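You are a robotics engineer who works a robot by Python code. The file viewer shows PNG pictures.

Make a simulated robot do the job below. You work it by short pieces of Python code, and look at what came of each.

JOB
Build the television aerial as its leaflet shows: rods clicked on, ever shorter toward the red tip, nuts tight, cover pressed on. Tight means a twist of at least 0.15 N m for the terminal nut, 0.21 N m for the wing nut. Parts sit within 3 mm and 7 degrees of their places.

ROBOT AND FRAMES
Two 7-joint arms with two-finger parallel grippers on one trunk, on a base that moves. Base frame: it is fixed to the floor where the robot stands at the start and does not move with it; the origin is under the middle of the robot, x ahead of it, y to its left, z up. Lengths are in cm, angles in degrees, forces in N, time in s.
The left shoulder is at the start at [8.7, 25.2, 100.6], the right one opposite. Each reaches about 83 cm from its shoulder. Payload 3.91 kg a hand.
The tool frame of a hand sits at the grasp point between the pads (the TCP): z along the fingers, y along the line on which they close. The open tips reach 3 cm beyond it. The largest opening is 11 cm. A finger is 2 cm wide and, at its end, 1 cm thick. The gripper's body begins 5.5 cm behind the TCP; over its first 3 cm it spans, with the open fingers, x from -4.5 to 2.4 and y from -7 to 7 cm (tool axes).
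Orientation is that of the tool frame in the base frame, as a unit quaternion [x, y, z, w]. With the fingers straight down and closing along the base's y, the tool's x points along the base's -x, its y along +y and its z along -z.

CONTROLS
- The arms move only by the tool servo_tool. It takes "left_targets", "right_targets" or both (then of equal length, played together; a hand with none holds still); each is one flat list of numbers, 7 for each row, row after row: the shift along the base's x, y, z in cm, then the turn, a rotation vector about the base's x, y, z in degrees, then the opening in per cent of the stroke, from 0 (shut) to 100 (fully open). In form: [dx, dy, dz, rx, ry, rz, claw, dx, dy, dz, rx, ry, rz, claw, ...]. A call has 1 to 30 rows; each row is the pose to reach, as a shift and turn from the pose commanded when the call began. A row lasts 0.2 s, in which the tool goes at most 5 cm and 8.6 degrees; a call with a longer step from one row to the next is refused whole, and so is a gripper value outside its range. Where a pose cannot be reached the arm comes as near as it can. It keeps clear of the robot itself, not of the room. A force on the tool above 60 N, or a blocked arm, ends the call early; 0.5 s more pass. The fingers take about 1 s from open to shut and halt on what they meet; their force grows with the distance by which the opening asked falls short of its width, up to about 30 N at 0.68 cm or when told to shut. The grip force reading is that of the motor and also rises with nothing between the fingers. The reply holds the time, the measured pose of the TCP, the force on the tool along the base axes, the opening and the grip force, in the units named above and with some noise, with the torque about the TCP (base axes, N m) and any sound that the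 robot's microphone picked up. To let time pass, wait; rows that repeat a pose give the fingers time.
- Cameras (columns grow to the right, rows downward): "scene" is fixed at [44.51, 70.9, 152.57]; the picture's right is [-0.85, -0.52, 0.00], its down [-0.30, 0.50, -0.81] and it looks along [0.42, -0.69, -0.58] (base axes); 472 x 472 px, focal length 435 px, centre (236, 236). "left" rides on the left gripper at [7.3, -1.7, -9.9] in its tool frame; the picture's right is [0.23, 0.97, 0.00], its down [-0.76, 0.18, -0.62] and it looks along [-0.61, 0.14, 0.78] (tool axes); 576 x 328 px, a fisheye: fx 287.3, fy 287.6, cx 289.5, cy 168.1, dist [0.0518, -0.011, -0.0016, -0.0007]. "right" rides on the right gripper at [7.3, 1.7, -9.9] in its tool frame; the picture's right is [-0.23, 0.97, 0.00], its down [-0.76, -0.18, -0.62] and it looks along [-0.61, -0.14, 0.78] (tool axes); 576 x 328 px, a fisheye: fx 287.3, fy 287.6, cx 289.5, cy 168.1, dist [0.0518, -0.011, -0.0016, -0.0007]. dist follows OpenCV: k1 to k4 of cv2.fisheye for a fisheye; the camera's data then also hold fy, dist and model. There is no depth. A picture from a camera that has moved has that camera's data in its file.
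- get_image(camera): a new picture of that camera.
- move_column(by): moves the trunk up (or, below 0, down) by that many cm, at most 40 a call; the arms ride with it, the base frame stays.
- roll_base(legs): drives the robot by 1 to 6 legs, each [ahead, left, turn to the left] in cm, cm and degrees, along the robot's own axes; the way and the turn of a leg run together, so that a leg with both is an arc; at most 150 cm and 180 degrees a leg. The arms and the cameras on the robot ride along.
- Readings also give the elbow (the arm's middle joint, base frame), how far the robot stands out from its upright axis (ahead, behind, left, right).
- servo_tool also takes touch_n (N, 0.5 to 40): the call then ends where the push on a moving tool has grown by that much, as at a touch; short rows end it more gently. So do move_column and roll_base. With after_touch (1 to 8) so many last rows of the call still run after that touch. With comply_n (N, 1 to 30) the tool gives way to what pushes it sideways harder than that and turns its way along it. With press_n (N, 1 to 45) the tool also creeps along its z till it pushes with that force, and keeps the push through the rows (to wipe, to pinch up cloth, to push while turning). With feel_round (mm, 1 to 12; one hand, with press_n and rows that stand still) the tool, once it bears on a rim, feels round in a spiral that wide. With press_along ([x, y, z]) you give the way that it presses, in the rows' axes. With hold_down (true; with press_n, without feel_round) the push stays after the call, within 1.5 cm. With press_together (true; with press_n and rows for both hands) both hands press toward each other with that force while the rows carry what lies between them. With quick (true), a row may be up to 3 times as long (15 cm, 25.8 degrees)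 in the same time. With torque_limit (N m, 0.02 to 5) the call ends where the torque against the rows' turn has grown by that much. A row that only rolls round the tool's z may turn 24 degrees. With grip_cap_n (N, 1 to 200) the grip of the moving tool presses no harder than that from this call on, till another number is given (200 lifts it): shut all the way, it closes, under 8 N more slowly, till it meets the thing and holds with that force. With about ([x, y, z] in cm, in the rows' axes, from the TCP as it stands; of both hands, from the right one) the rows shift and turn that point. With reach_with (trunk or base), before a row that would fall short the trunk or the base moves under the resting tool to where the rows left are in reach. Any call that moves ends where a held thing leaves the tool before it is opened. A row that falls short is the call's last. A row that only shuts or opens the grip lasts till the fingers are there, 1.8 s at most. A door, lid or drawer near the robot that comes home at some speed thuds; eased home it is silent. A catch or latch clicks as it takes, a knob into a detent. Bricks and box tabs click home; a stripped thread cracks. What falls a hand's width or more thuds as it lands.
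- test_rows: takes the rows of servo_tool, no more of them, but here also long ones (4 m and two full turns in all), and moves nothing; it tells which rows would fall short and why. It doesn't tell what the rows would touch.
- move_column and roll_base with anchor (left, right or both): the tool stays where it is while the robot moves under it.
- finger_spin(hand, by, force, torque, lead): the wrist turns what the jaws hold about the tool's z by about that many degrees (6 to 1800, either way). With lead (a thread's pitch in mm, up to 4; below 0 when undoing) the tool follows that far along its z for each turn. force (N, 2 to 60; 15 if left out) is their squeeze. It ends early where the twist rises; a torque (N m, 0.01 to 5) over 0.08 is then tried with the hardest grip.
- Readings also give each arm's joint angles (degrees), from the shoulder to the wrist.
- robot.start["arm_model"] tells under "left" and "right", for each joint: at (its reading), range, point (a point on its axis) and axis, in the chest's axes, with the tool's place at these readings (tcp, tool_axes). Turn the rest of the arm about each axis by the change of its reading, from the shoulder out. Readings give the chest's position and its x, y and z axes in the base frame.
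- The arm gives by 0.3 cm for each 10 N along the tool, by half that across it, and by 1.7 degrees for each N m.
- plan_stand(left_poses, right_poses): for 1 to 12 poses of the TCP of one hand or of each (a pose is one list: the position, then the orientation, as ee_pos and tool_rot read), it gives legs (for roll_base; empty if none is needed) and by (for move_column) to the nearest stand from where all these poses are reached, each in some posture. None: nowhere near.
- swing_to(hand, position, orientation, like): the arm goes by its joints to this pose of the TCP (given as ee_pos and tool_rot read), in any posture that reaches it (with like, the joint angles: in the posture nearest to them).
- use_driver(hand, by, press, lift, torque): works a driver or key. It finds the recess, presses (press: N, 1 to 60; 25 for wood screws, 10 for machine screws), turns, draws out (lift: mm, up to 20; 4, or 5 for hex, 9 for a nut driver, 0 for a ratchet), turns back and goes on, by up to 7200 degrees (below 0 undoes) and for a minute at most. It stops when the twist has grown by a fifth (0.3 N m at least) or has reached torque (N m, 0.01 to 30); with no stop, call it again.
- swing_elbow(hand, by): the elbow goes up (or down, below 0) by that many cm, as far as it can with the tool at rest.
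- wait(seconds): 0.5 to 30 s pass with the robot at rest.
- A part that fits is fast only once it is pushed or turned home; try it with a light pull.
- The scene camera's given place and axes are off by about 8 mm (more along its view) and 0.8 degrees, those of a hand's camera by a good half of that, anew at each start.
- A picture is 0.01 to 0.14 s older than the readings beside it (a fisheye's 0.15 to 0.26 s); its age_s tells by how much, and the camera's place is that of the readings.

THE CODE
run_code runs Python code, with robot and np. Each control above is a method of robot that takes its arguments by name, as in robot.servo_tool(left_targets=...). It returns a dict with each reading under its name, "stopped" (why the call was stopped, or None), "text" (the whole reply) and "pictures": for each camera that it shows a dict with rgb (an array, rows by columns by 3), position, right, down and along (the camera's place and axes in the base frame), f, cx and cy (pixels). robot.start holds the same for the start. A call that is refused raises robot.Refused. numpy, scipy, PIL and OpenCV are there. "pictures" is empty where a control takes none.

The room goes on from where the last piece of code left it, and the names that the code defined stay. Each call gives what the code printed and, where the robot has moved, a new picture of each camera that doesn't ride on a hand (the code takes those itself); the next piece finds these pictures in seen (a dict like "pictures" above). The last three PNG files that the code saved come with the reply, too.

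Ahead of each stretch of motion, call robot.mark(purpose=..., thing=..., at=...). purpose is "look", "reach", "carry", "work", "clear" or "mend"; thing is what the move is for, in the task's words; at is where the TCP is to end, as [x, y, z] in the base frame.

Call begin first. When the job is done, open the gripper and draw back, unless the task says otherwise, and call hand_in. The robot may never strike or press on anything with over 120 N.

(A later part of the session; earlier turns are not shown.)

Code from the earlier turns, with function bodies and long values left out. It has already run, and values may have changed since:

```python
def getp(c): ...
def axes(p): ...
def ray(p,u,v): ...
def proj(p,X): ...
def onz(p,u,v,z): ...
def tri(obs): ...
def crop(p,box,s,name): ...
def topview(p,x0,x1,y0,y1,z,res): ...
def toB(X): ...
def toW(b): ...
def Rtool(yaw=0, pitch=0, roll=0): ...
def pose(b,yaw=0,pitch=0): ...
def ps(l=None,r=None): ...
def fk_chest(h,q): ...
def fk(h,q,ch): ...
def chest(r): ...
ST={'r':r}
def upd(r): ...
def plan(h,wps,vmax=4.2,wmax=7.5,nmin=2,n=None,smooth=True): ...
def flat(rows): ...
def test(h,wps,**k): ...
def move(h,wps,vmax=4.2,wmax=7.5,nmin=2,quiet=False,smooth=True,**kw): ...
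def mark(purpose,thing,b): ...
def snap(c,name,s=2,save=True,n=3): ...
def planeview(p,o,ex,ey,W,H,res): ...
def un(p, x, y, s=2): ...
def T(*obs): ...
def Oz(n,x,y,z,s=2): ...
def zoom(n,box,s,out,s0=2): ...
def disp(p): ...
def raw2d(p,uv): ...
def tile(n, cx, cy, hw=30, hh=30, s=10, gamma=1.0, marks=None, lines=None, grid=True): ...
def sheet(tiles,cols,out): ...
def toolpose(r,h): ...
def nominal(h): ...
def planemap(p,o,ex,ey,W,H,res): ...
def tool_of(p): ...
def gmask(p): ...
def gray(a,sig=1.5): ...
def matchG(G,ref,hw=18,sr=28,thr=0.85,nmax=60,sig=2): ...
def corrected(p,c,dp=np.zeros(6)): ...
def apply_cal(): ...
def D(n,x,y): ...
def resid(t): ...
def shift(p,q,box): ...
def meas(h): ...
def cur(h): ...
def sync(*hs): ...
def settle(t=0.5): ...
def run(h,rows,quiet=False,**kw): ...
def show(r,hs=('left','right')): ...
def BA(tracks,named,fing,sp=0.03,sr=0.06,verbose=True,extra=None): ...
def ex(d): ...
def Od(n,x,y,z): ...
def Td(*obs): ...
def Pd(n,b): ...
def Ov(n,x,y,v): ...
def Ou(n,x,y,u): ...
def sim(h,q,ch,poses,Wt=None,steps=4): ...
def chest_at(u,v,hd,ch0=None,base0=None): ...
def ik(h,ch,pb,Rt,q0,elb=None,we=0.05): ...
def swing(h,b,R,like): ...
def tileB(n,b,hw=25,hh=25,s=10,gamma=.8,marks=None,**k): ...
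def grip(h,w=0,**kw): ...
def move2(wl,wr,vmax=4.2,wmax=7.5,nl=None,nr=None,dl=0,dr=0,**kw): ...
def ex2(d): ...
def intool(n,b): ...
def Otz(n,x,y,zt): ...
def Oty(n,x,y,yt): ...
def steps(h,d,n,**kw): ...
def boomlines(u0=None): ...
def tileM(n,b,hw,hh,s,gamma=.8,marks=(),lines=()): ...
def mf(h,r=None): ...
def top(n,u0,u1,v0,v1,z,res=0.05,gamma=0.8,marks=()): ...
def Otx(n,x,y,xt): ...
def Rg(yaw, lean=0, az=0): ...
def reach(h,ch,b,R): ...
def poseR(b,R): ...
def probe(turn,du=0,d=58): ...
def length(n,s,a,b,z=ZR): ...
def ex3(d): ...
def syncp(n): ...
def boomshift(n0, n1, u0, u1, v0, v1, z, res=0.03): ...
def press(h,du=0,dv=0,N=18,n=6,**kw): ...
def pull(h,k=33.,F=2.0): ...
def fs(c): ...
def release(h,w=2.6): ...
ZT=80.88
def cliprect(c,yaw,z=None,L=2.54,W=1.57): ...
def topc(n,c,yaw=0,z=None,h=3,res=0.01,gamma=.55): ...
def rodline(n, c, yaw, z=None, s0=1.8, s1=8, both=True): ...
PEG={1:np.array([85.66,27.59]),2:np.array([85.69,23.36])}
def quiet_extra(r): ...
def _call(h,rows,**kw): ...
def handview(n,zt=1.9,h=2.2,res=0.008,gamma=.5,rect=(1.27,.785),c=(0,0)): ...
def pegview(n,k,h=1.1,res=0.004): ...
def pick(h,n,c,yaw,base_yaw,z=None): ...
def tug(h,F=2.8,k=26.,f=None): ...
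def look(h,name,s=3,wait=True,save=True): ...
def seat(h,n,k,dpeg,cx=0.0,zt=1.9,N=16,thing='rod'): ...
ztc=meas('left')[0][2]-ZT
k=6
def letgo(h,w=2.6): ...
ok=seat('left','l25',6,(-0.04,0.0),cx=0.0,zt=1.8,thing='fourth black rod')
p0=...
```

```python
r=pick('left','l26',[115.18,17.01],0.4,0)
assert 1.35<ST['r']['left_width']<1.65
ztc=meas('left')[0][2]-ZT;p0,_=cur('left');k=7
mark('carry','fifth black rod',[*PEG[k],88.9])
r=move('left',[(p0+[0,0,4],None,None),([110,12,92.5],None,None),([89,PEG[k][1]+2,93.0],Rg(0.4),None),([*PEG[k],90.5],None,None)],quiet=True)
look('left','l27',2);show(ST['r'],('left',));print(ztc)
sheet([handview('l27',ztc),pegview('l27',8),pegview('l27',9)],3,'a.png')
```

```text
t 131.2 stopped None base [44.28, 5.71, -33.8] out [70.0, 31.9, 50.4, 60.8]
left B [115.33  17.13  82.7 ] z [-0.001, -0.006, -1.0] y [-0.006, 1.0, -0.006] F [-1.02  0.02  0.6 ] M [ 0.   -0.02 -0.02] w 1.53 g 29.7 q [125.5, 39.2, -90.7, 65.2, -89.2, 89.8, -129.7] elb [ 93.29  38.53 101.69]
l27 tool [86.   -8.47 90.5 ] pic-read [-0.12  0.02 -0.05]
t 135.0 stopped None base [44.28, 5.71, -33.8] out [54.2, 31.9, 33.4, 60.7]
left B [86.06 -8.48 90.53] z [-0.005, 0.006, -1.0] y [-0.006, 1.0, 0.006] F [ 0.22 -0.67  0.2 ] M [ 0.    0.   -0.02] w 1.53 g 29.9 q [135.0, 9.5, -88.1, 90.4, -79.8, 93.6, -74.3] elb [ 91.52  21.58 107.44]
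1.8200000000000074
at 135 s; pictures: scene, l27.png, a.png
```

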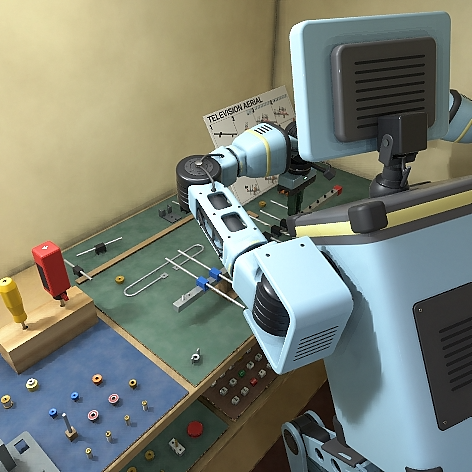

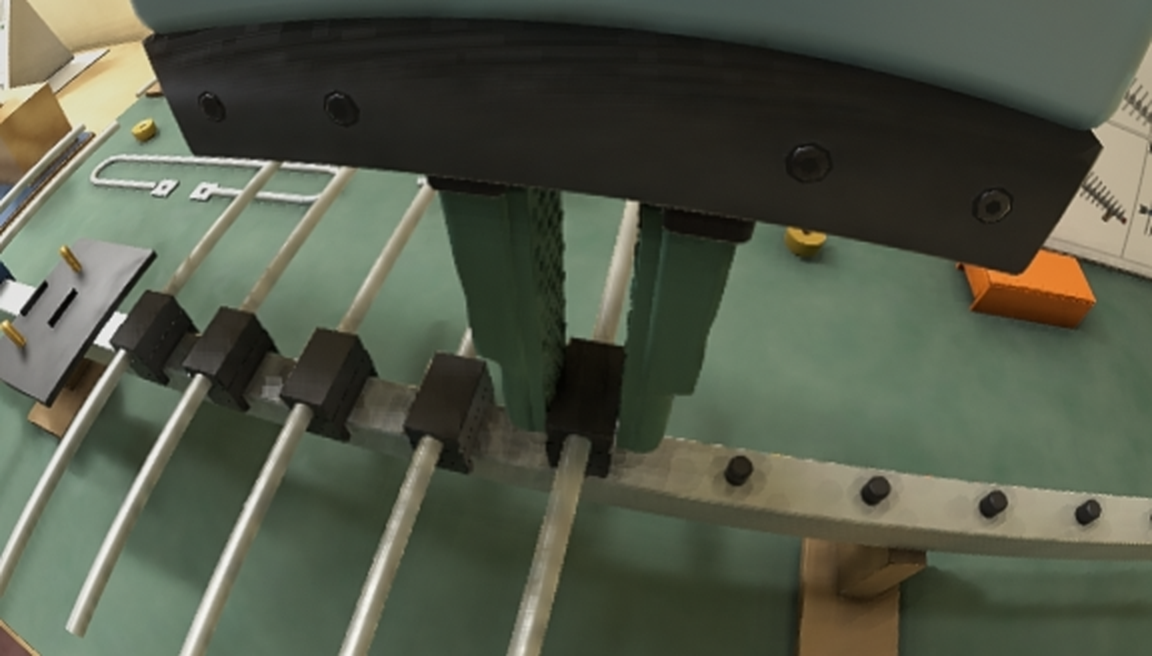

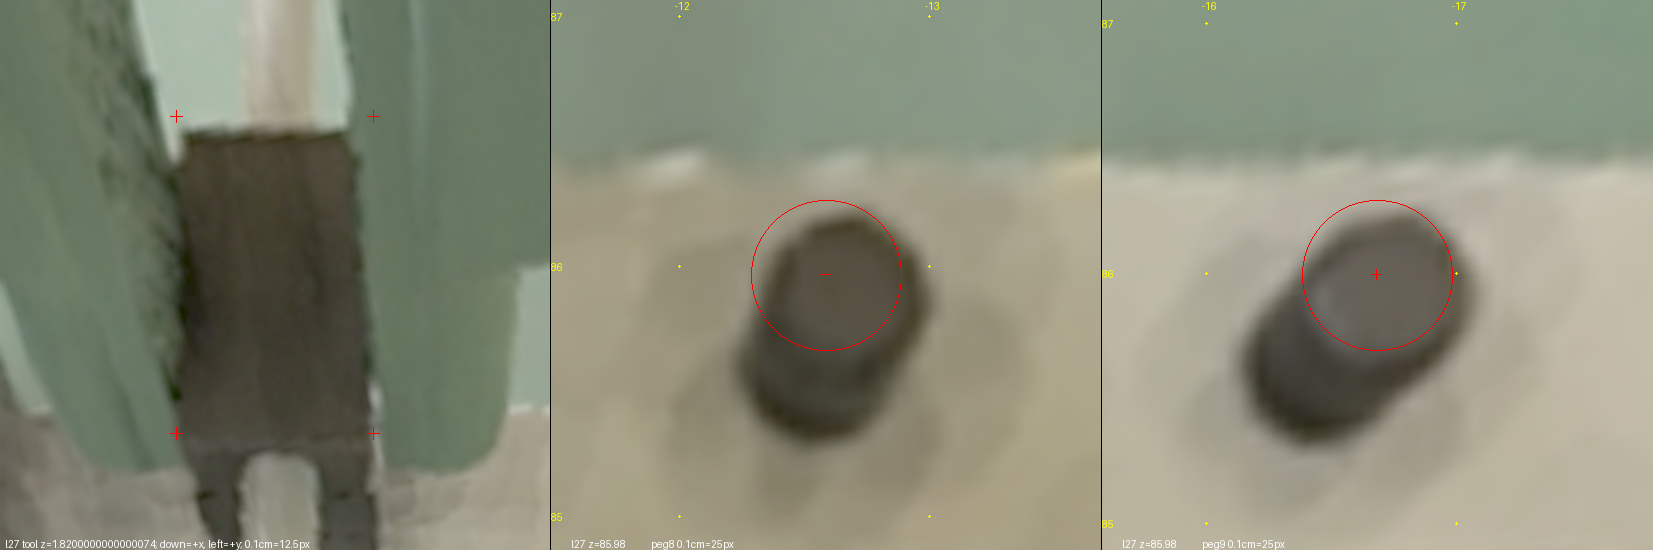

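```python
ok=seat('left','l27',7,(-0.12,-0.09),cx=0.10,zt=1.82,thing='fifth black rod')
if ok:
    mark('clear','fifth black rod',[97,3,95]);p0=letgo('left')
    r=move('left',[(p0+[0,0,3.5],None,None),([97,3,95],Rg(10),2.8)])
    look('left','l28',3)
def leanpose(c,yaw,lean,az,z=None):
    R=Rg(yaw,lean,az);zt=toB(R.apply([0,0,1]));return np.array([c[0],c[1],(ZT if z is None else z)-0.62])-2.42*zt,R,zt
ch2=chest_at(42.6,13.3,-35)
cF=[113.2,-7.3];cC=[121.5,31.5];cB=[117.7,40.9];cE=[119.5,1.9];cG=[103.3,0.6]
GF,RF,zF=leanpose(cF,4.4,18,-85.6);GB,RB,zB=leanpose(cB,2.4,18,92.4)
seq=[(GF-5*zF,RF),(GF,RF),(GF-10*zF,RF),([*PEG[8],90],Rg(0)),([*cC,88],Rg(80)),([*cC,82.8],Rg(80)),([*PEG[9],90],Rg(0)),([110,28,93],RB),(GB-5*zB,RB),(GB,RB),([110,28,93],RB),([*PEG[10],90],Rg(0)),([*cE,88],Rg(4.6)),([*cE,82.8],Rg(4.6)),([*PEG[11],90],Rg(0)),([*cG,88],Rg(107)),([*cG,82.8],Rg(107)),([*PEG[12],93],Rg(0)),([*PEG[12],89],Rg(0))]
for o_,s_ in zip(sim('left',ST['r']['left_joint angles'],ch2,seq),seq): print(np.round(s_[0],1),*o_)
```

```text
corr [-0.08 -0.12 -0.8 ]
>> ['the left tool went since the first touch: [0.02, -0.02, -0.08]', 'heard: snap', 'stopped in row 4 (left hand): it sank and bears again, or is held from two sides; the commanded pose is now the measured one']
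t 137.9 stopped stopped in row 4 (left hand): it sank and bears again, or is held from two sides; the commanded pose is now the measured one base [44.28, 5.71, -33.8] out [54.2, 31.9, 33.3, 60.7]
left B [86.   -8.48 88.71] z [0.0, -0.002, -1.0] y [-0.006, 1.0, -0.002] F [ 0.43 -0.13  1.  ] M [-0.04  0.02 -0.01] w 1.53 g 30.1 q [133.4, 9.6, -89.0, 91.4, -81.7, 92.0, -73.7] elb [ 91.61  21.54 106.11]
clip top 86.89 meanF [ 1.13 -0.25  4.19] OK
t 140.6 stopped None base [44.28, 5.71, -33.8] out [59.4, 31.9, 45.4, 60.7]
left B [97.14  3.05 94.93] z [-0.002, -0.002, -1.0] y [-0.176, 0.984, -0.002] F [ 0.67  0.22 -0.2 ] M [-0.02  0.03 -0.01] w 2.81 g 0.0 q [138.1, 28.9, -86.1, 91.3, -78.2, 99.6, -82.2] elb [ 92.84  32.77 107.97]
l28 tool [97.11  3.01 94.93] pic-read [-0.02 -0.03 -0.04]
[113.   -5.   87.3] [ 126.41   37.43  -84.18   67.83  -85.35   79.58 -110.33] [ 97.17  27.37 102.  ] 0.0 [23.6 27.5]
[113.1  -6.6  82.6] [ 122.3    34.9   -85.36   65.06  -86.96   74.91 -111.22] [97.06 25.9  99.87] 0.0 [25.9 26.9]
[112.9  -3.5  92.1] [ 130.63   39.13  -82.93   68.89  -83.57   84.46 -110.11] [ 97.08  28.45 104.09] 0.0 [26.5 28.5]
[ 86.  -12.6  90. ] [134.32  18.66 -88.1   94.78 -80.9   94.06 -68.29] [ 94.52  16.95 106.35] 0.0 [16.9 28.5]
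[121.5  31.5  88. ] [134.33  66.87 -92.9   61.64 -89.47  96.6  -70.16] [ 93.54  44.06 103.44] 0.0 [18.3 45. ]
[121.5  31.5  82.8] [128.72  67.66 -94.2   62.87 -88.39  89.83 -69.72] [ 93.46  44.39 101.81] 0.0 [44.3 44.4]
[ 86.  -16.7  90. ] [133.99  11.76 -88.27  84.6  -81.68  94.3  -71.58] [ 92.83  13.29 106.27] 0.0 [13.3 45. ]
[110  28  93] [ 146.98   70.69 -100.74   94.22  -91.62  114.91 -121.8 ] [ 91.96  46.4  105.68] 0.0 [14.5 46.4]
[117.8  38.6  87.3] [ 142.06   74.27 -104.82   74.73 -100.63  103.39 -144.57] [ 91.22  47.92 103.77] 0.0 [46.8 48.1]
[117.7  40.2  82.6] [ 137.5    76.14 -106.86   75.08 -100.5    96.65 -144.46] [ 90.75  48.71 102.52] 0.0 [48.3 48.7]
[110  28  93] [ 146.85   70.7  -100.57   94.22  -91.66  114.96 -121.8 ] [ 91.96  46.4  105.65] 0.0 [46.4 48.9]
[ 86.  -20.8  90. ] [136.7    4.3  -92.93  72.82 -78.38  91.46 -76.5 ] [ 90.32   9.75 107.62] 0.0 [ 9.7 45.9]
[119.5   1.9  88. ] [ 132.85   28.14  -96.56   39.85  -83.41   93.36 -128.76] [ 96.29  22.13 104.86] 0.0 [10.7 23.6]
[119.5   1.9  82.8] [ 128.28   29.08  -97.08   41.77  -84.03   88.36 -127.84] [ 96.57  22.55 102.37] 0.0 [22.4 22.6]
[ 86.1 -24.9  90. ] [135.85  -4.22 -92.79  58.3  -79.03  92.58 -82.36] [ 87.2    5.9  107.05] 0.0 [ 5.9 23.2]
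[103.3   0.6  88. ] [ 140.22   42.35 -101.82   91.44  -78.95   88.21    9.9 ] [ 96.58  30.7  107.39] 0.0 [ 6.6 30.7]
[103.3   0.6  82.8] [ 135.65   42.55 -103.95   92.42  -82.51   82.95   10.59] [ 96.93  30.59 105.19] 0.0 [30.6 30.7]
[ 86.1 -29.   93. ] [137.86 -17.43 -92.28  33.07 -78.24  96.83 -93.91] [ 81.06   1.18 107.74] 0.0 [ 1.2 29.9]
[ 86.1 -29.   89. ] [134.25 -15.53 -93.89  37.82 -79.61  93.07 -91.54] [ 82.3    1.58 105.82] 0.0 [1.5 1.6]
at 141 s; pictures: scene, l28.png
```

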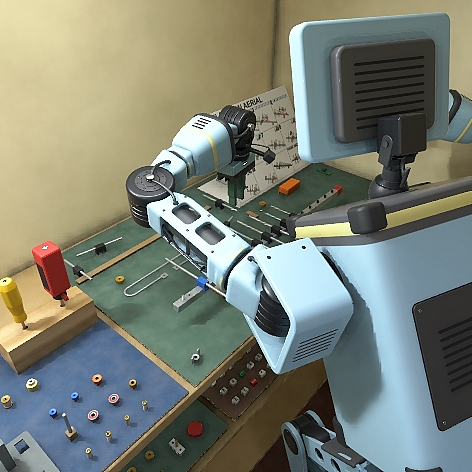

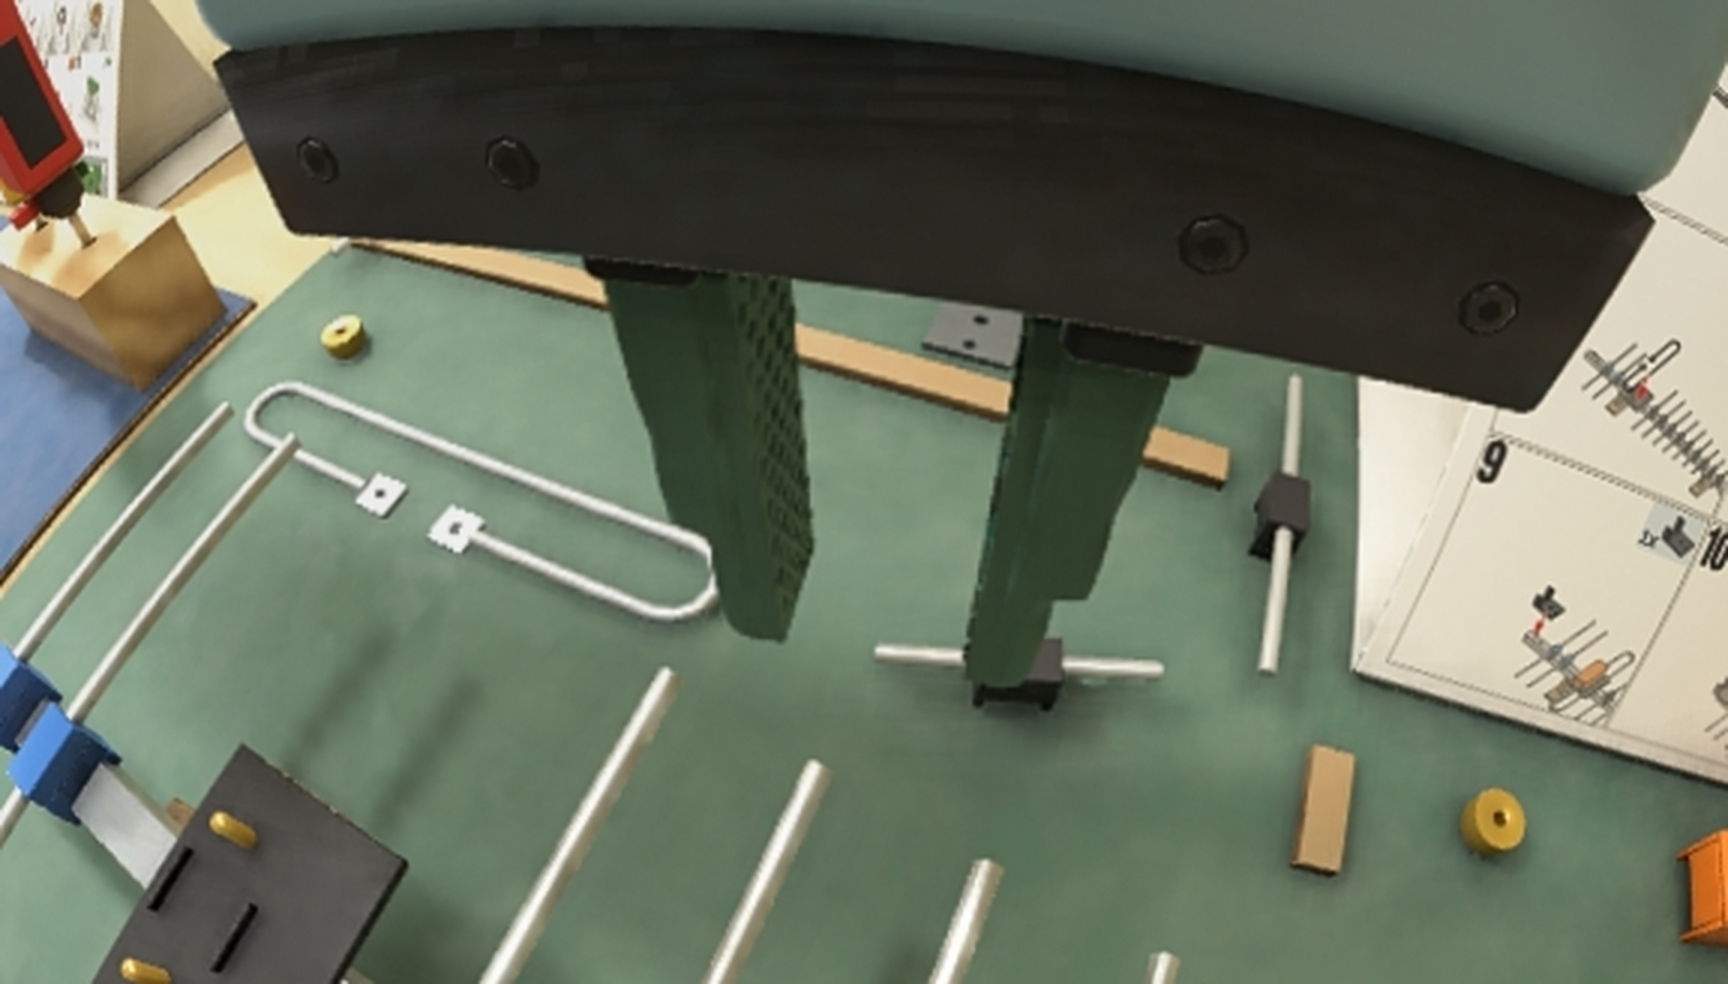

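```python
def drvclear(q,ch):
    _,_,ps_,_=fk('left',q,ch);e=toB(ps_[3]);w=toB(ps_[5]);P_=e+np.linspace(0,1,40)[:,None]*(w-e)
    d=np.maximum(0,np.maximum([101,50.2,0]-P_,P_-[105,54.3,101]));return round(np.linalg.norm(d,axis=1).min(),1)
ch2=chest_at(42.5,10,-30)
for o_,s_ in zip(sim('left',ST['r']['left_joint angles'],ch2,seq),seq): print(np.round(s_[0],1),*o_,drvclear(o_[0],ch2))
print('right elbow',toB(fk('right',ST['r']['right_joint angles'],ch2)[2][3]),toB(fk('right',ST['r']['right_joint angles'],ch2)[0]))
print('leaflet edge',Oz('l28',1353,668,78.7,3),Oz('l28',1358,380,78.8,3),Td(('l28',493,137),('l12',507.7,159)))
print('F',length('l28',3,(1268,670),(1295,377)),'G',length('l28',3,(1163,669),(876,652)))
sheet([topc('l28',cF,4.4),topc('l28',cG,107)],2,'a.png')
```

```text
[113.   -5.   87.3] [ 126.28   33.4   -83.83   65.46  -84.78   80.06 -113.69] [ 95.64  26.42 101.98] 0.0 [24.8 27. ] 24.4
[113.1  -6.6  82.6] [ 122.22   30.88  -85.02   62.76  -86.43   75.5  -114.58] [95.55 24.95 99.8 ] 0.0 [25. 26.] 25.8
[112.9  -3.5  92.1] [ 130.43   35.08  -82.57   66.4   -82.98   84.82 -113.49] [ 95.53  27.48 104.12] 0.0 [25.5 27.5] 23.6
[ 86.  -12.6  90. ] [134.46  16.95 -87.88  96.24 -80.59  93.8  -70.1 ] [ 93.59  17.21 106.48] 0.0 [17.2 27.7] 34.3
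[121.5  31.5  88. ] [133.71  59.86 -93.2   54.42 -88.95  95.93 -75.38] [ 92.48  41.49 103.78] 0.0 [18.5 43.3] 11.5
[121.5  31.5  82.8] [128.13  60.69 -93.94  55.79 -88.04  89.72 -74.82] [ 92.42  41.84 101.85] 0.0 [41.7 41.9] 10.8
[ 86.  -16.7  90. ] [134.07  10.02 -87.92  86.47 -81.43  94.13 -72.96] [ 92.12  13.45 106.34] 0.0 [13.4 43.2] 38.2
[110  28  93] [ 141.61   66.37  -94.98   90.63  -93.93  114.91 -126.14] [ 90.36  45.04 105.38] 0.0 [14.7 45.1] 12.4
[117.8  38.6  87.3] [ 136.45   68.18  -98.85   68.88 -102.1   102.64 -149.13] [ 90.12  45.77 103.58] 0.0 [45.4 46.2] 9.1
[117.7  40.2  82.6] [ 131.65   69.93 -100.35   69.11 -101.79   96.22 -149.01] [ 89.69  46.54 102.14] 0.0 [46.1 46.6] 7.9
[110  28  93] [ 144.94   66.2   -99.47   90.63  -92.56  113.46 -126.05] [ 90.22  45.08 106.07] 0.0 [45.1 46.9] 12.7
[ 86.  -20.8  90. ] [136.16   2.68 -91.37  75.22 -79.14  91.98 -77.28] [ 89.89   9.79 107.38] 0.0 [ 9.8 44.7] 42.4
[119.5   1.9  88. ] [ 132.     22.18  -95.07   33.83  -84.41   93.9  -133.72] [ 94.64  20.03 104.62] 0.0 [10.8 22.6] 31.0
[119.5   1.9  82.8] [ 127.47   23.31  -95.54   36.17  -85.     89.01 -132.57] [ 94.94  20.59 102.07] 0.0 [20.4 20.6] 30.2
[ 86.1 -24.9  90. ] [135.5   -5.58 -91.23  61.58 -79.86  92.93 -82.56] [ 87.08   5.9  106.91] 0.0 [ 5.9 22. ] 46.8
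[103.3   0.6  88. ] [138.59  39.51 -99.59  90.28 -79.67  89.02   6.94] [ 95.02  30.32 106.99] 0.0 [ 6.6 30.3] 21.6
[103.3   0.6  82.8] [ 134.06   39.73 -101.74   91.26  -83.24   83.88    7.59] [ 95.36  30.27 104.73] 0.0 [30.3 30.4] 21.1
[ 86.1 -29.   93. ] [137.91 -17.34 -90.42  39.6  -78.92  96.66 -92.33] [ 81.89   1.32 107.87] 0.0 [ 1.3 29.6] 52.9
[ 86.1 -29.   89. ] [134.23 -15.9  -92.31  43.48 -80.49  93.04 -90.42] [ 82.89   1.65 105.88] 0.0 [1.6 1.7] 52.0
right elbow [ 37.22 -49.16 105.99] [ 64.75 -39.12  97.  ]
leaflet edge [108.14 -11.    78.7 ] [123.83 -10.71  78.8 ] (array([112.38, -11.03,  87.78]), [0.16, 0.16])
F (array([113.14,  -7.09,  80.45]), 14.6, 0.8) G (array([103.26,   0.63,  80.45]), 9.1, 107.5)
at 141 s; pictures: a.png
```

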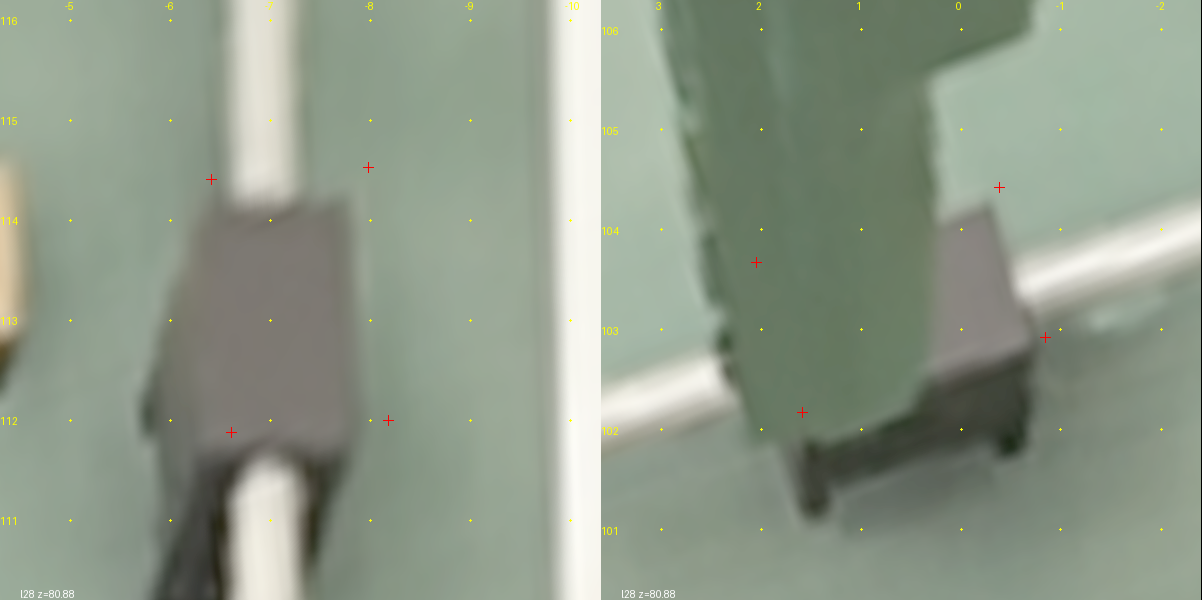

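```python
cF=[112.95,-7.08];GF,RF,zF=leanpose(cF,0.8,19,-89.2)
mark('reach','sixth black rod',GF)
r=upd(robot.roll_base(legs=[[1.4,-3.0,-6.2]]));sync('left','right');show(r);print(toB(r['robot x, y, heading'][:2]+[0]),quiet_extra(r))
r=move('left',[([107,-3.5,92.5],Rg(1.5,15,-89.2),None),(GF-5.5*zF,RF,2.9)],quiet=True)
look('left','l29',2);show(ST['r']);sync('right');sheet([topc('l29',cF,0.8)],1,'a.png');print(rodline('l29',cF,0.8))
```

```text
t 142.4 stopped None base [43.27, 2.51, -40.1] out [59.4, 31.9, 45.3, 60.8]
left B [95.78 -6.18 95.06] z [0.0, -0.002, -1.0] y [-0.07, 0.998, -0.002] F [-0.07  0.39  0.6 ] M [ 0.02  0.   -0.01] w 2.81 g 0.1 q [138.1, 28.8, -86.1, 91.2, -78.3, 99.6, -82.3] elb [ 94.81  24.02 108.47]
right B [ 64.9  -39.21  96.98] z [0.002, 0.008, -1.0] y [-0.276, -0.961, -0.008] F [-0.51  0.01  0.2 ] M [-0.02  0.05  0.03] w 2.63 g 0.1 q [139.7, 63.5, -80.2, 116.0, -73.2, 107.1, 41.7] elb [ 37.36 -49.41 105.98]
[42.18  9.99  0.  ] []
l29 tool [112.6   -4.57  87.62] pic-read [-0.08 -0.19  0.02]
t 144.8 stopped None base [43.27, 2.49, -40.1] out [71.9, 31.9, 48.9, 60.7]
left B [112.64  -4.47  87.61] z [0.009, -0.328, -0.945] y [-0.011, 0.945, -0.328] F [-0.54  0.21  0.1 ] M [-0.03 -0.02  0.  ] w 2.9 g 0.1 q [125.0, 34.8, -81.4, 67.4, -84.8, 80.8, -117.0] elb [ 95.87  27.05 101.49]
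right B [ 64.9 -39.2  97. ] z [0.002, 0.008, -1.0] y [-0.276, -0.961, -0.008] F [-0.59 -0.1   0.3 ] M [ 0.03  0.02 -0.01] w 2.63 g 0.0 q [139.8, 63.5, -80.2, 116.0, -73.2, 107.1, 41.6] elb [ 37.36 -49.41 105.98]
(np.float64(-0.1), np.float64(0.72), 16, (np.float64(-5.549999999999996), np.float64(-1.8)))
at 145 s; pictures: scene, l29.png, a.png
```

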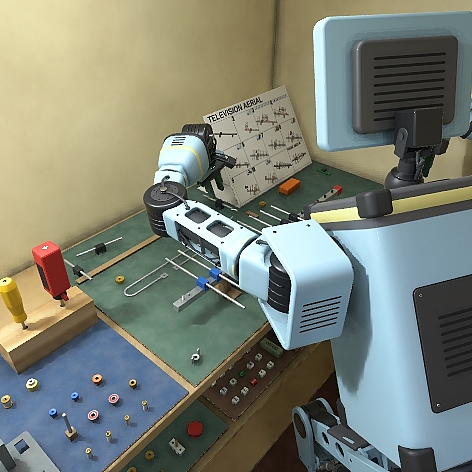

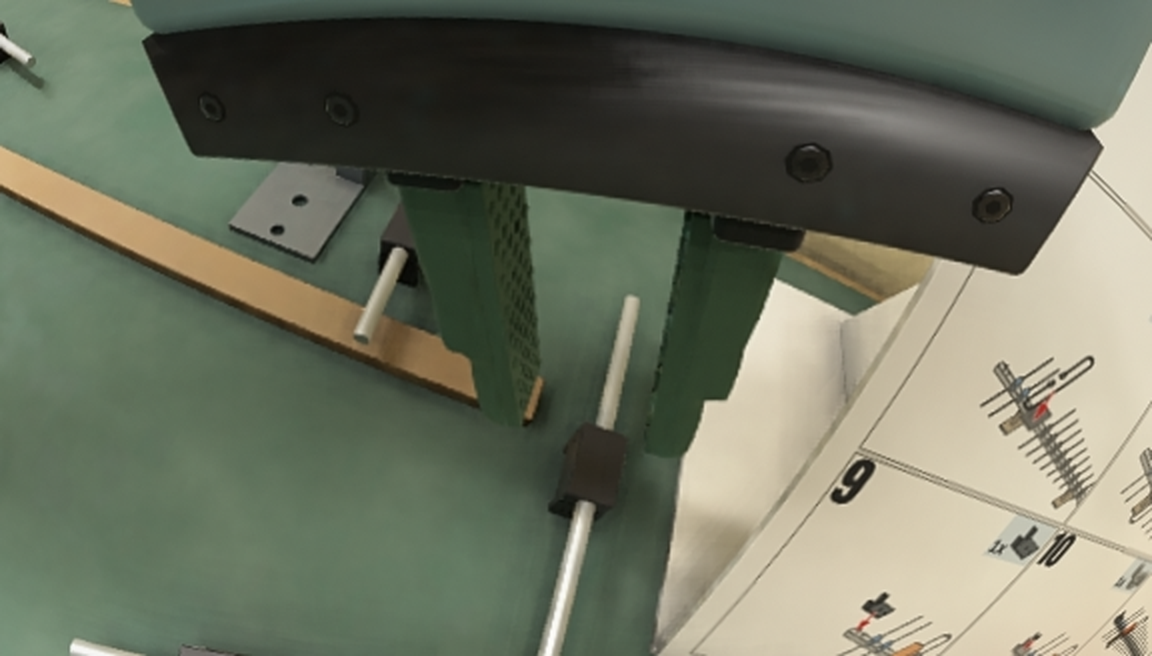

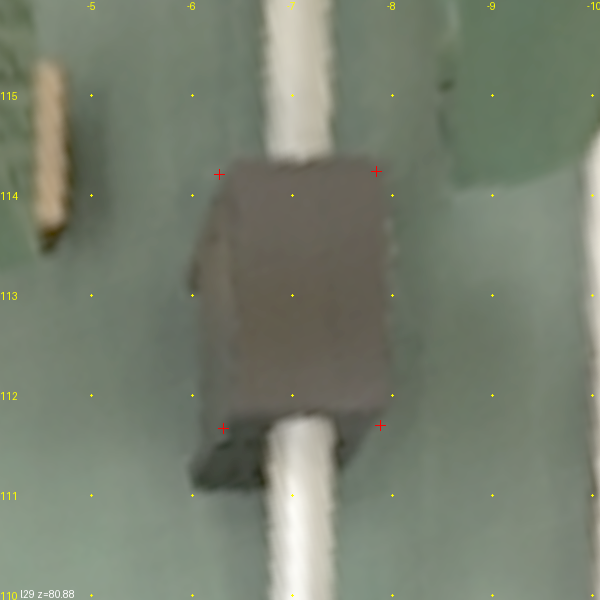

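```python
def pick_lean(h,n,c,yaw,lean,az,w=2.6):
    syncp(n);G,R,zt=leanpose(c,yaw,lean,az)
    r=move(h,[(G,R,w)],vmax=2.0,quiet=True);print('F before',toB(r[h+'_ft_force']));r=grip(h);show(r,(h,))
    a=np.radians(lean);z=(meas(h)[0][2]-78.68-np.sin(a)*0.78)/np.cos(a)-2.2;return z,zt
ztc,zF=pick_lean('left','l29',[113.09,-7.18],0.7,19,-89.3)
assert 1.35<ST['r']['left_width']<1.65
p0,_=cur('left');k=8
mark('carry','sixth black rod',[*PEG[k],88.9])
r=move('left',[(p0-4*zF,None,None),([107,-4,92.5],Rg(0.5,14,-89.3),None),([89,PEG[k][1]+1,93.0],Rg(0.4),None),([*PEG[k],90.5],None,None)],quiet=True)
look('left','l30',2);show(ST['r'],('left',));print(ztc)
sheet([handview('l30',ztc),pegview('l30',9),pegview('l30',10)],3,'a.png')
```

```text
F before [ 0.41 -0.03  0.3 ]
t 147.0 stopped None base [43.27, 2.49, -40.1] out [73.4, 31.9, 46.9, 60.7]
left B [113.21  -6.38  82.48] z [-0.002, -0.321, -0.947] y [-0.01, 0.947, -0.321] F [-0.46 -0.28 -0.7 ] M [ 0.   -0.01 -0.06] w 1.5 g 29.9 q [120.7, 31.1, -82.3, 62.3, -86.6, 76.7, -119.3] elb [95.31 25.1  99.16]
l30 tool [ 86.09 -12.34  90.51] pic-read [ 0.1  -0.1  -0.07]
t 150.3 stopped None base [43.27, 2.49, -40.1] out [54.2, 31.9, 38.1, 60.7]
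left B [ 86.04 -12.29  90.54] z [-0.004, -0.002, -1.0] y [-0.006, 1.0, -0.002] F [-1.01  0.53  0.2 ] M [ 0.01 -0.05  0.01] w 1.5 g 29.9 q [134.7, 17.3, -86.9, 96.5, -80.2, 94.6, -69.8] elb [ 93.55  17.43 106.67]
1.5503830501434064
at 150 s; pictures: scene, l30.png, a.png
```

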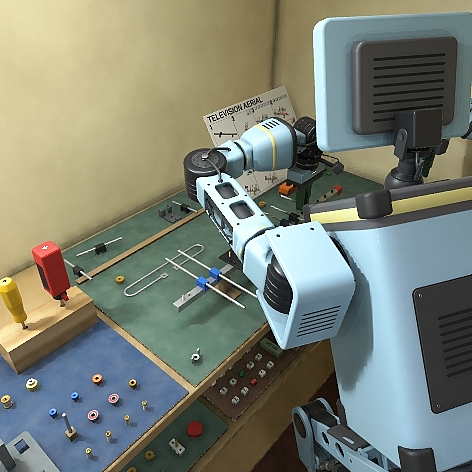

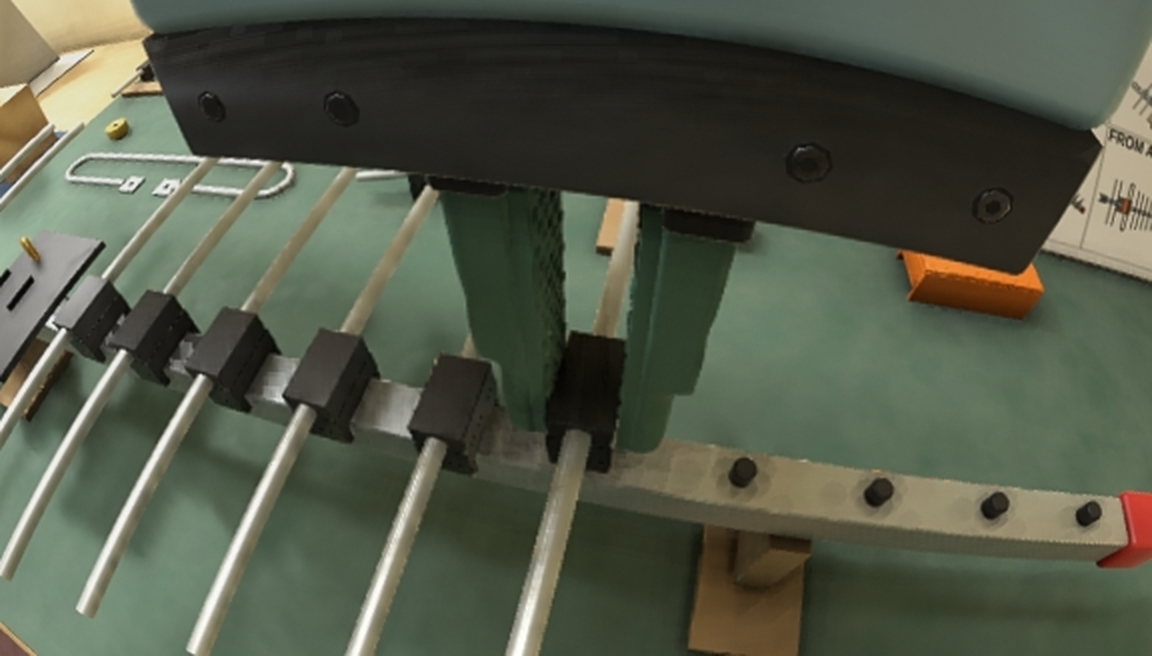

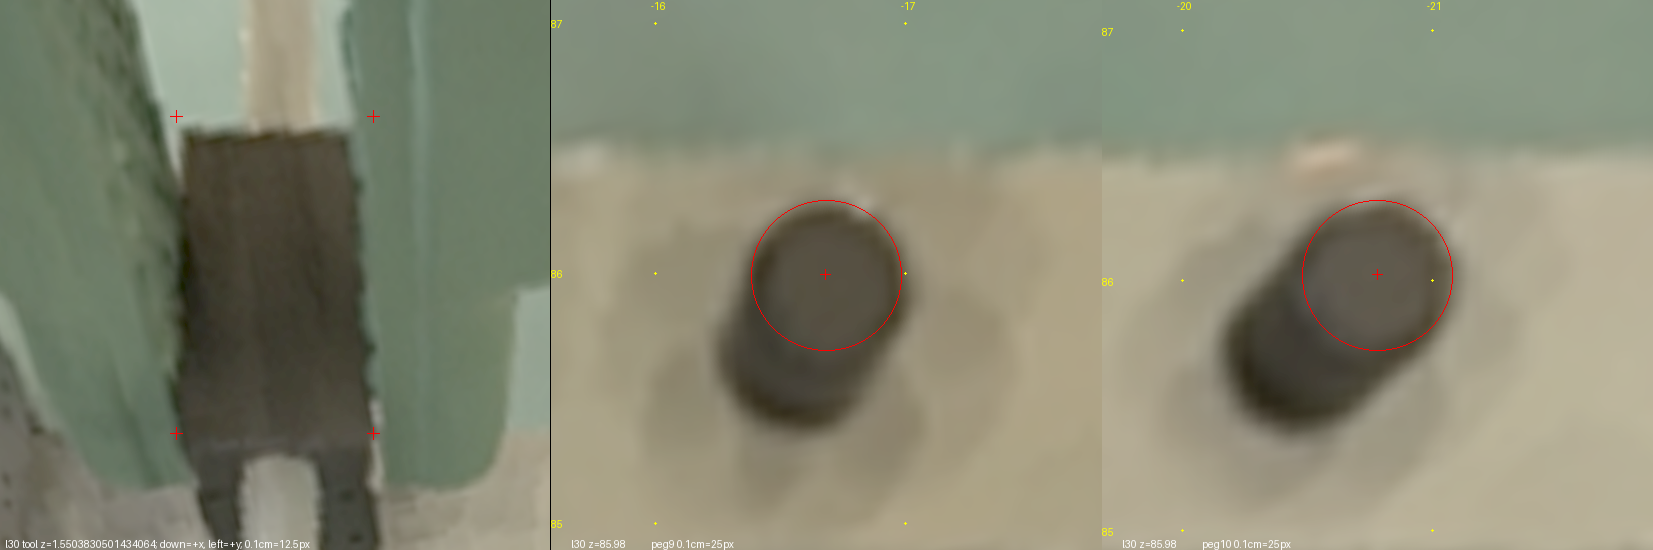

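```python
ok=seat('left','l30',8,(-0.09,-0.02),cx=0.11,zt=1.56,thing='sixth black rod')
if ok:
    mark('clear','sixth black rod',[*PEG[8],93]);p0=letgo('left')
    cC=[121.5,31.45];mark('reach','seventh black rod',[*cC,82.76])
    r=move('left',[(p0+[0,0,3.8],None,None),([92,-7,94],Rg(8),None),([118,28,91],Rg(75),None),([*cC,87.5],Rg(80),None)],quiet=True)
    look('left','l31',2);show(ST['r'],('left',));sheet([topc('l31',cC,80),topc('l31',cB,2.4)],2,'a.png');print(rodline('l31',cC,80,s1=6))
```

```text
corr [-0.1  -0.26 -1.07]
>> ['the left tool went since the first touch: [0.0, 0.03, -0.08]', 'heard: snap', 'stopped in row 4 (left hand): it sank and bears again, or is held from two sides; the commanded pose is now the measured one']
t 153.5 stopped stopped in row 4 (left hand): it sank and bears again, or is held from two sides; the commanded pose is now the measured one base [43.26, 2.49, -40.1] out [54.2, 32.0, 37.8, 60.7]
left B [ 86.1  -12.64  88.54] z [-0.006, 0.003, -1.0] y [-0.006, 1.0, 0.003] F [-1.51  1.66  0.7 ] M [-0.    0.01  0.  ] w 1.5 g 30.0 q [132.7, 16.9, -88.0, 96.5, -82.0, 93.3, -69.7] elb [ 93.83  17.3  104.99]
clip top 86.98 meanF [-0.15  1.05  4.96] OK
l31 tool [121.53  31.56  87.37] pic-read [-0.02 -0.23 -0.06]
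t 158.6 stopped None base [43.27, 2.49, -40.1] out [64.2, 32.0, 63.1, 60.7]
left B [121.54  31.68  87.4 ] z [0.0, 0.003, -1.0] y [-0.984, 0.177, 0.0] F [-0.65 -0.32  0.7 ] M [-0.04  0.01 -0.01] w 2.6 g 0.0 q [133.7, 60.3, -93.3, 55.4, -89.0, 95.5, -75.1] elb [ 92.42  41.7  103.49]
(np.float64(-0.16), np.float64(80.2), 14, (np.float64(-5.049999999999997), np.float64(-1.8)))
at 159 s; pictures: scene, l31.png, a.png
```

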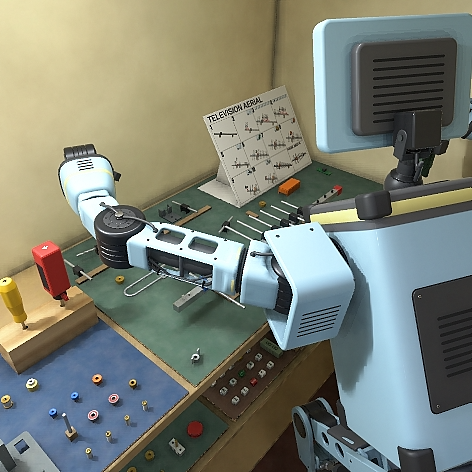

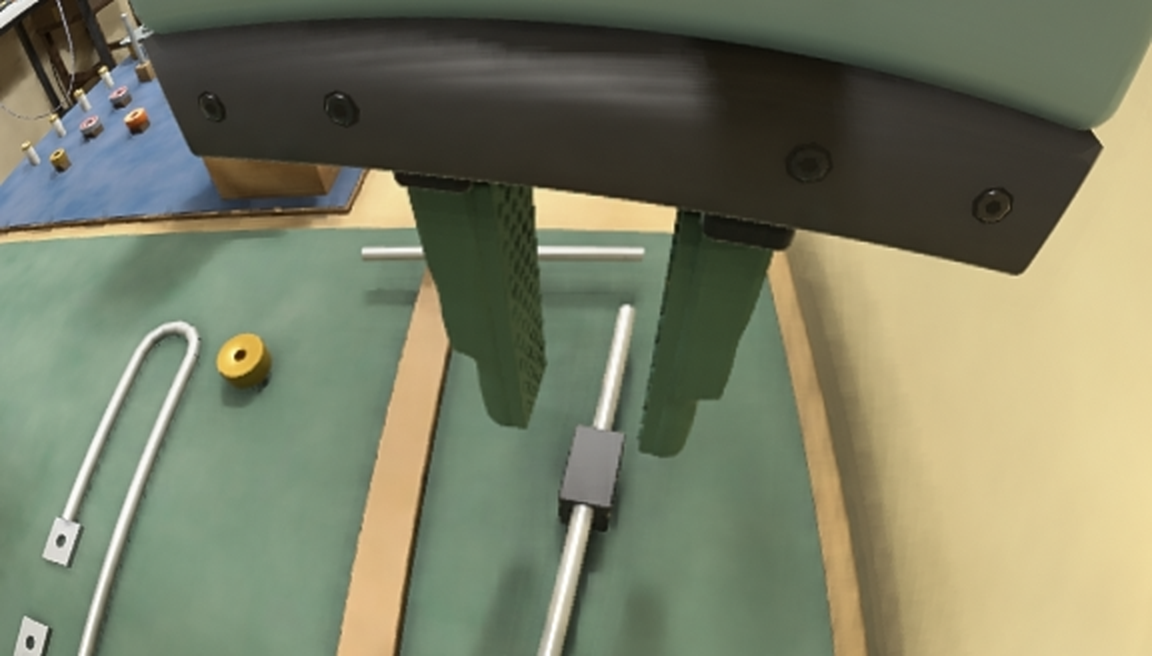

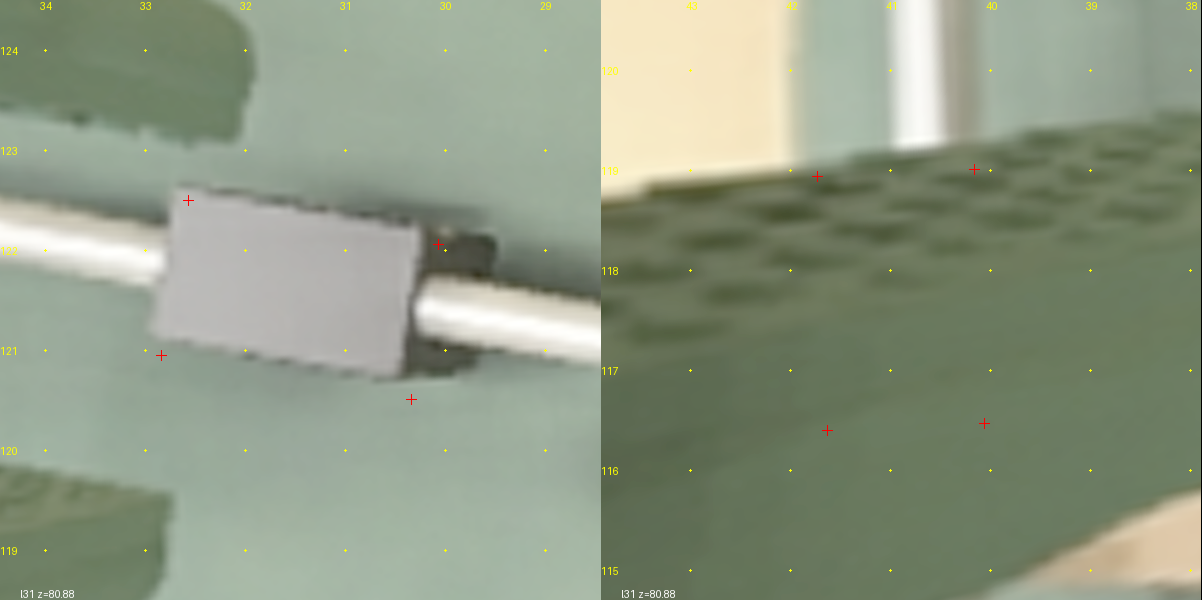

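```python
print('B',length('l31',2,(362,253),(644,253)))
r=pick('left','l31',[121.67,31.59],80.2,0)
assert 1.35<ST['r']['left_width']<1.65
ztc=meas('left')[0][2]-ZT;p0,_=cur('left');k=9
mark('carry','seventh black rod',[*PEG[k],88.9])
r=move('left',[(p0+[0,0,4],None,None),([116,24,92.5],Rg(68),None),([89,PEG[k][1]+3,93.2],Rg(3),None),([*PEG[k],90.5],Rg(0.4),None)],quiet=True)
look('left','l32',2);show(ST['r'],('left',));print(ztc)
sheet([handview('l32',ztc),pegview('l32',10),pegview('l32',11)],3,'a.png')
```

```text
B (array([117.6 ,  40.98,  80.45]), 11.9, 1.7)
t 160.2 stopped None base [43.27, 2.49, -40.1] out [64.4, 32.0, 63.1, 60.7]
left B [121.63  31.53  83.  ] z [0.003, 0.003, -1.0] y [-0.986, 0.168, -0.002] F [-1.08 -0.19  0.5 ] M [-0.04  0.   -0.03] w 1.51 g 29.9 q [128.5, 60.7, -93.3, 55.9, -88.5, 90.4, -74.4] elb [ 92.54  41.72 101.71]
l32 tool [ 85.87 -16.91  90.62] pic-read [ 0.02 -0.06 -0.06]
t 165.1 stopped None base [43.27, 2.49, -40.1] out [56.0, 31.9, 33.9, 60.7]
left B [ 85.86 -16.88  90.65] z [-0.002, -0.0, -1.0] y [-0.01, 1.0, -0.0] F [-0.48 -0.19 -0.5 ] M [ 0.02 -0.03  0.  ] w 1.51 g 29.8 q [133.3, 9.6, -86.0, 86.2, -82.2, 95.7, -72.1] elb [ 92.26  13.47 106.15]
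2.1200000000000045
at 165 s; pictures: scene, l32.png, a.png
```

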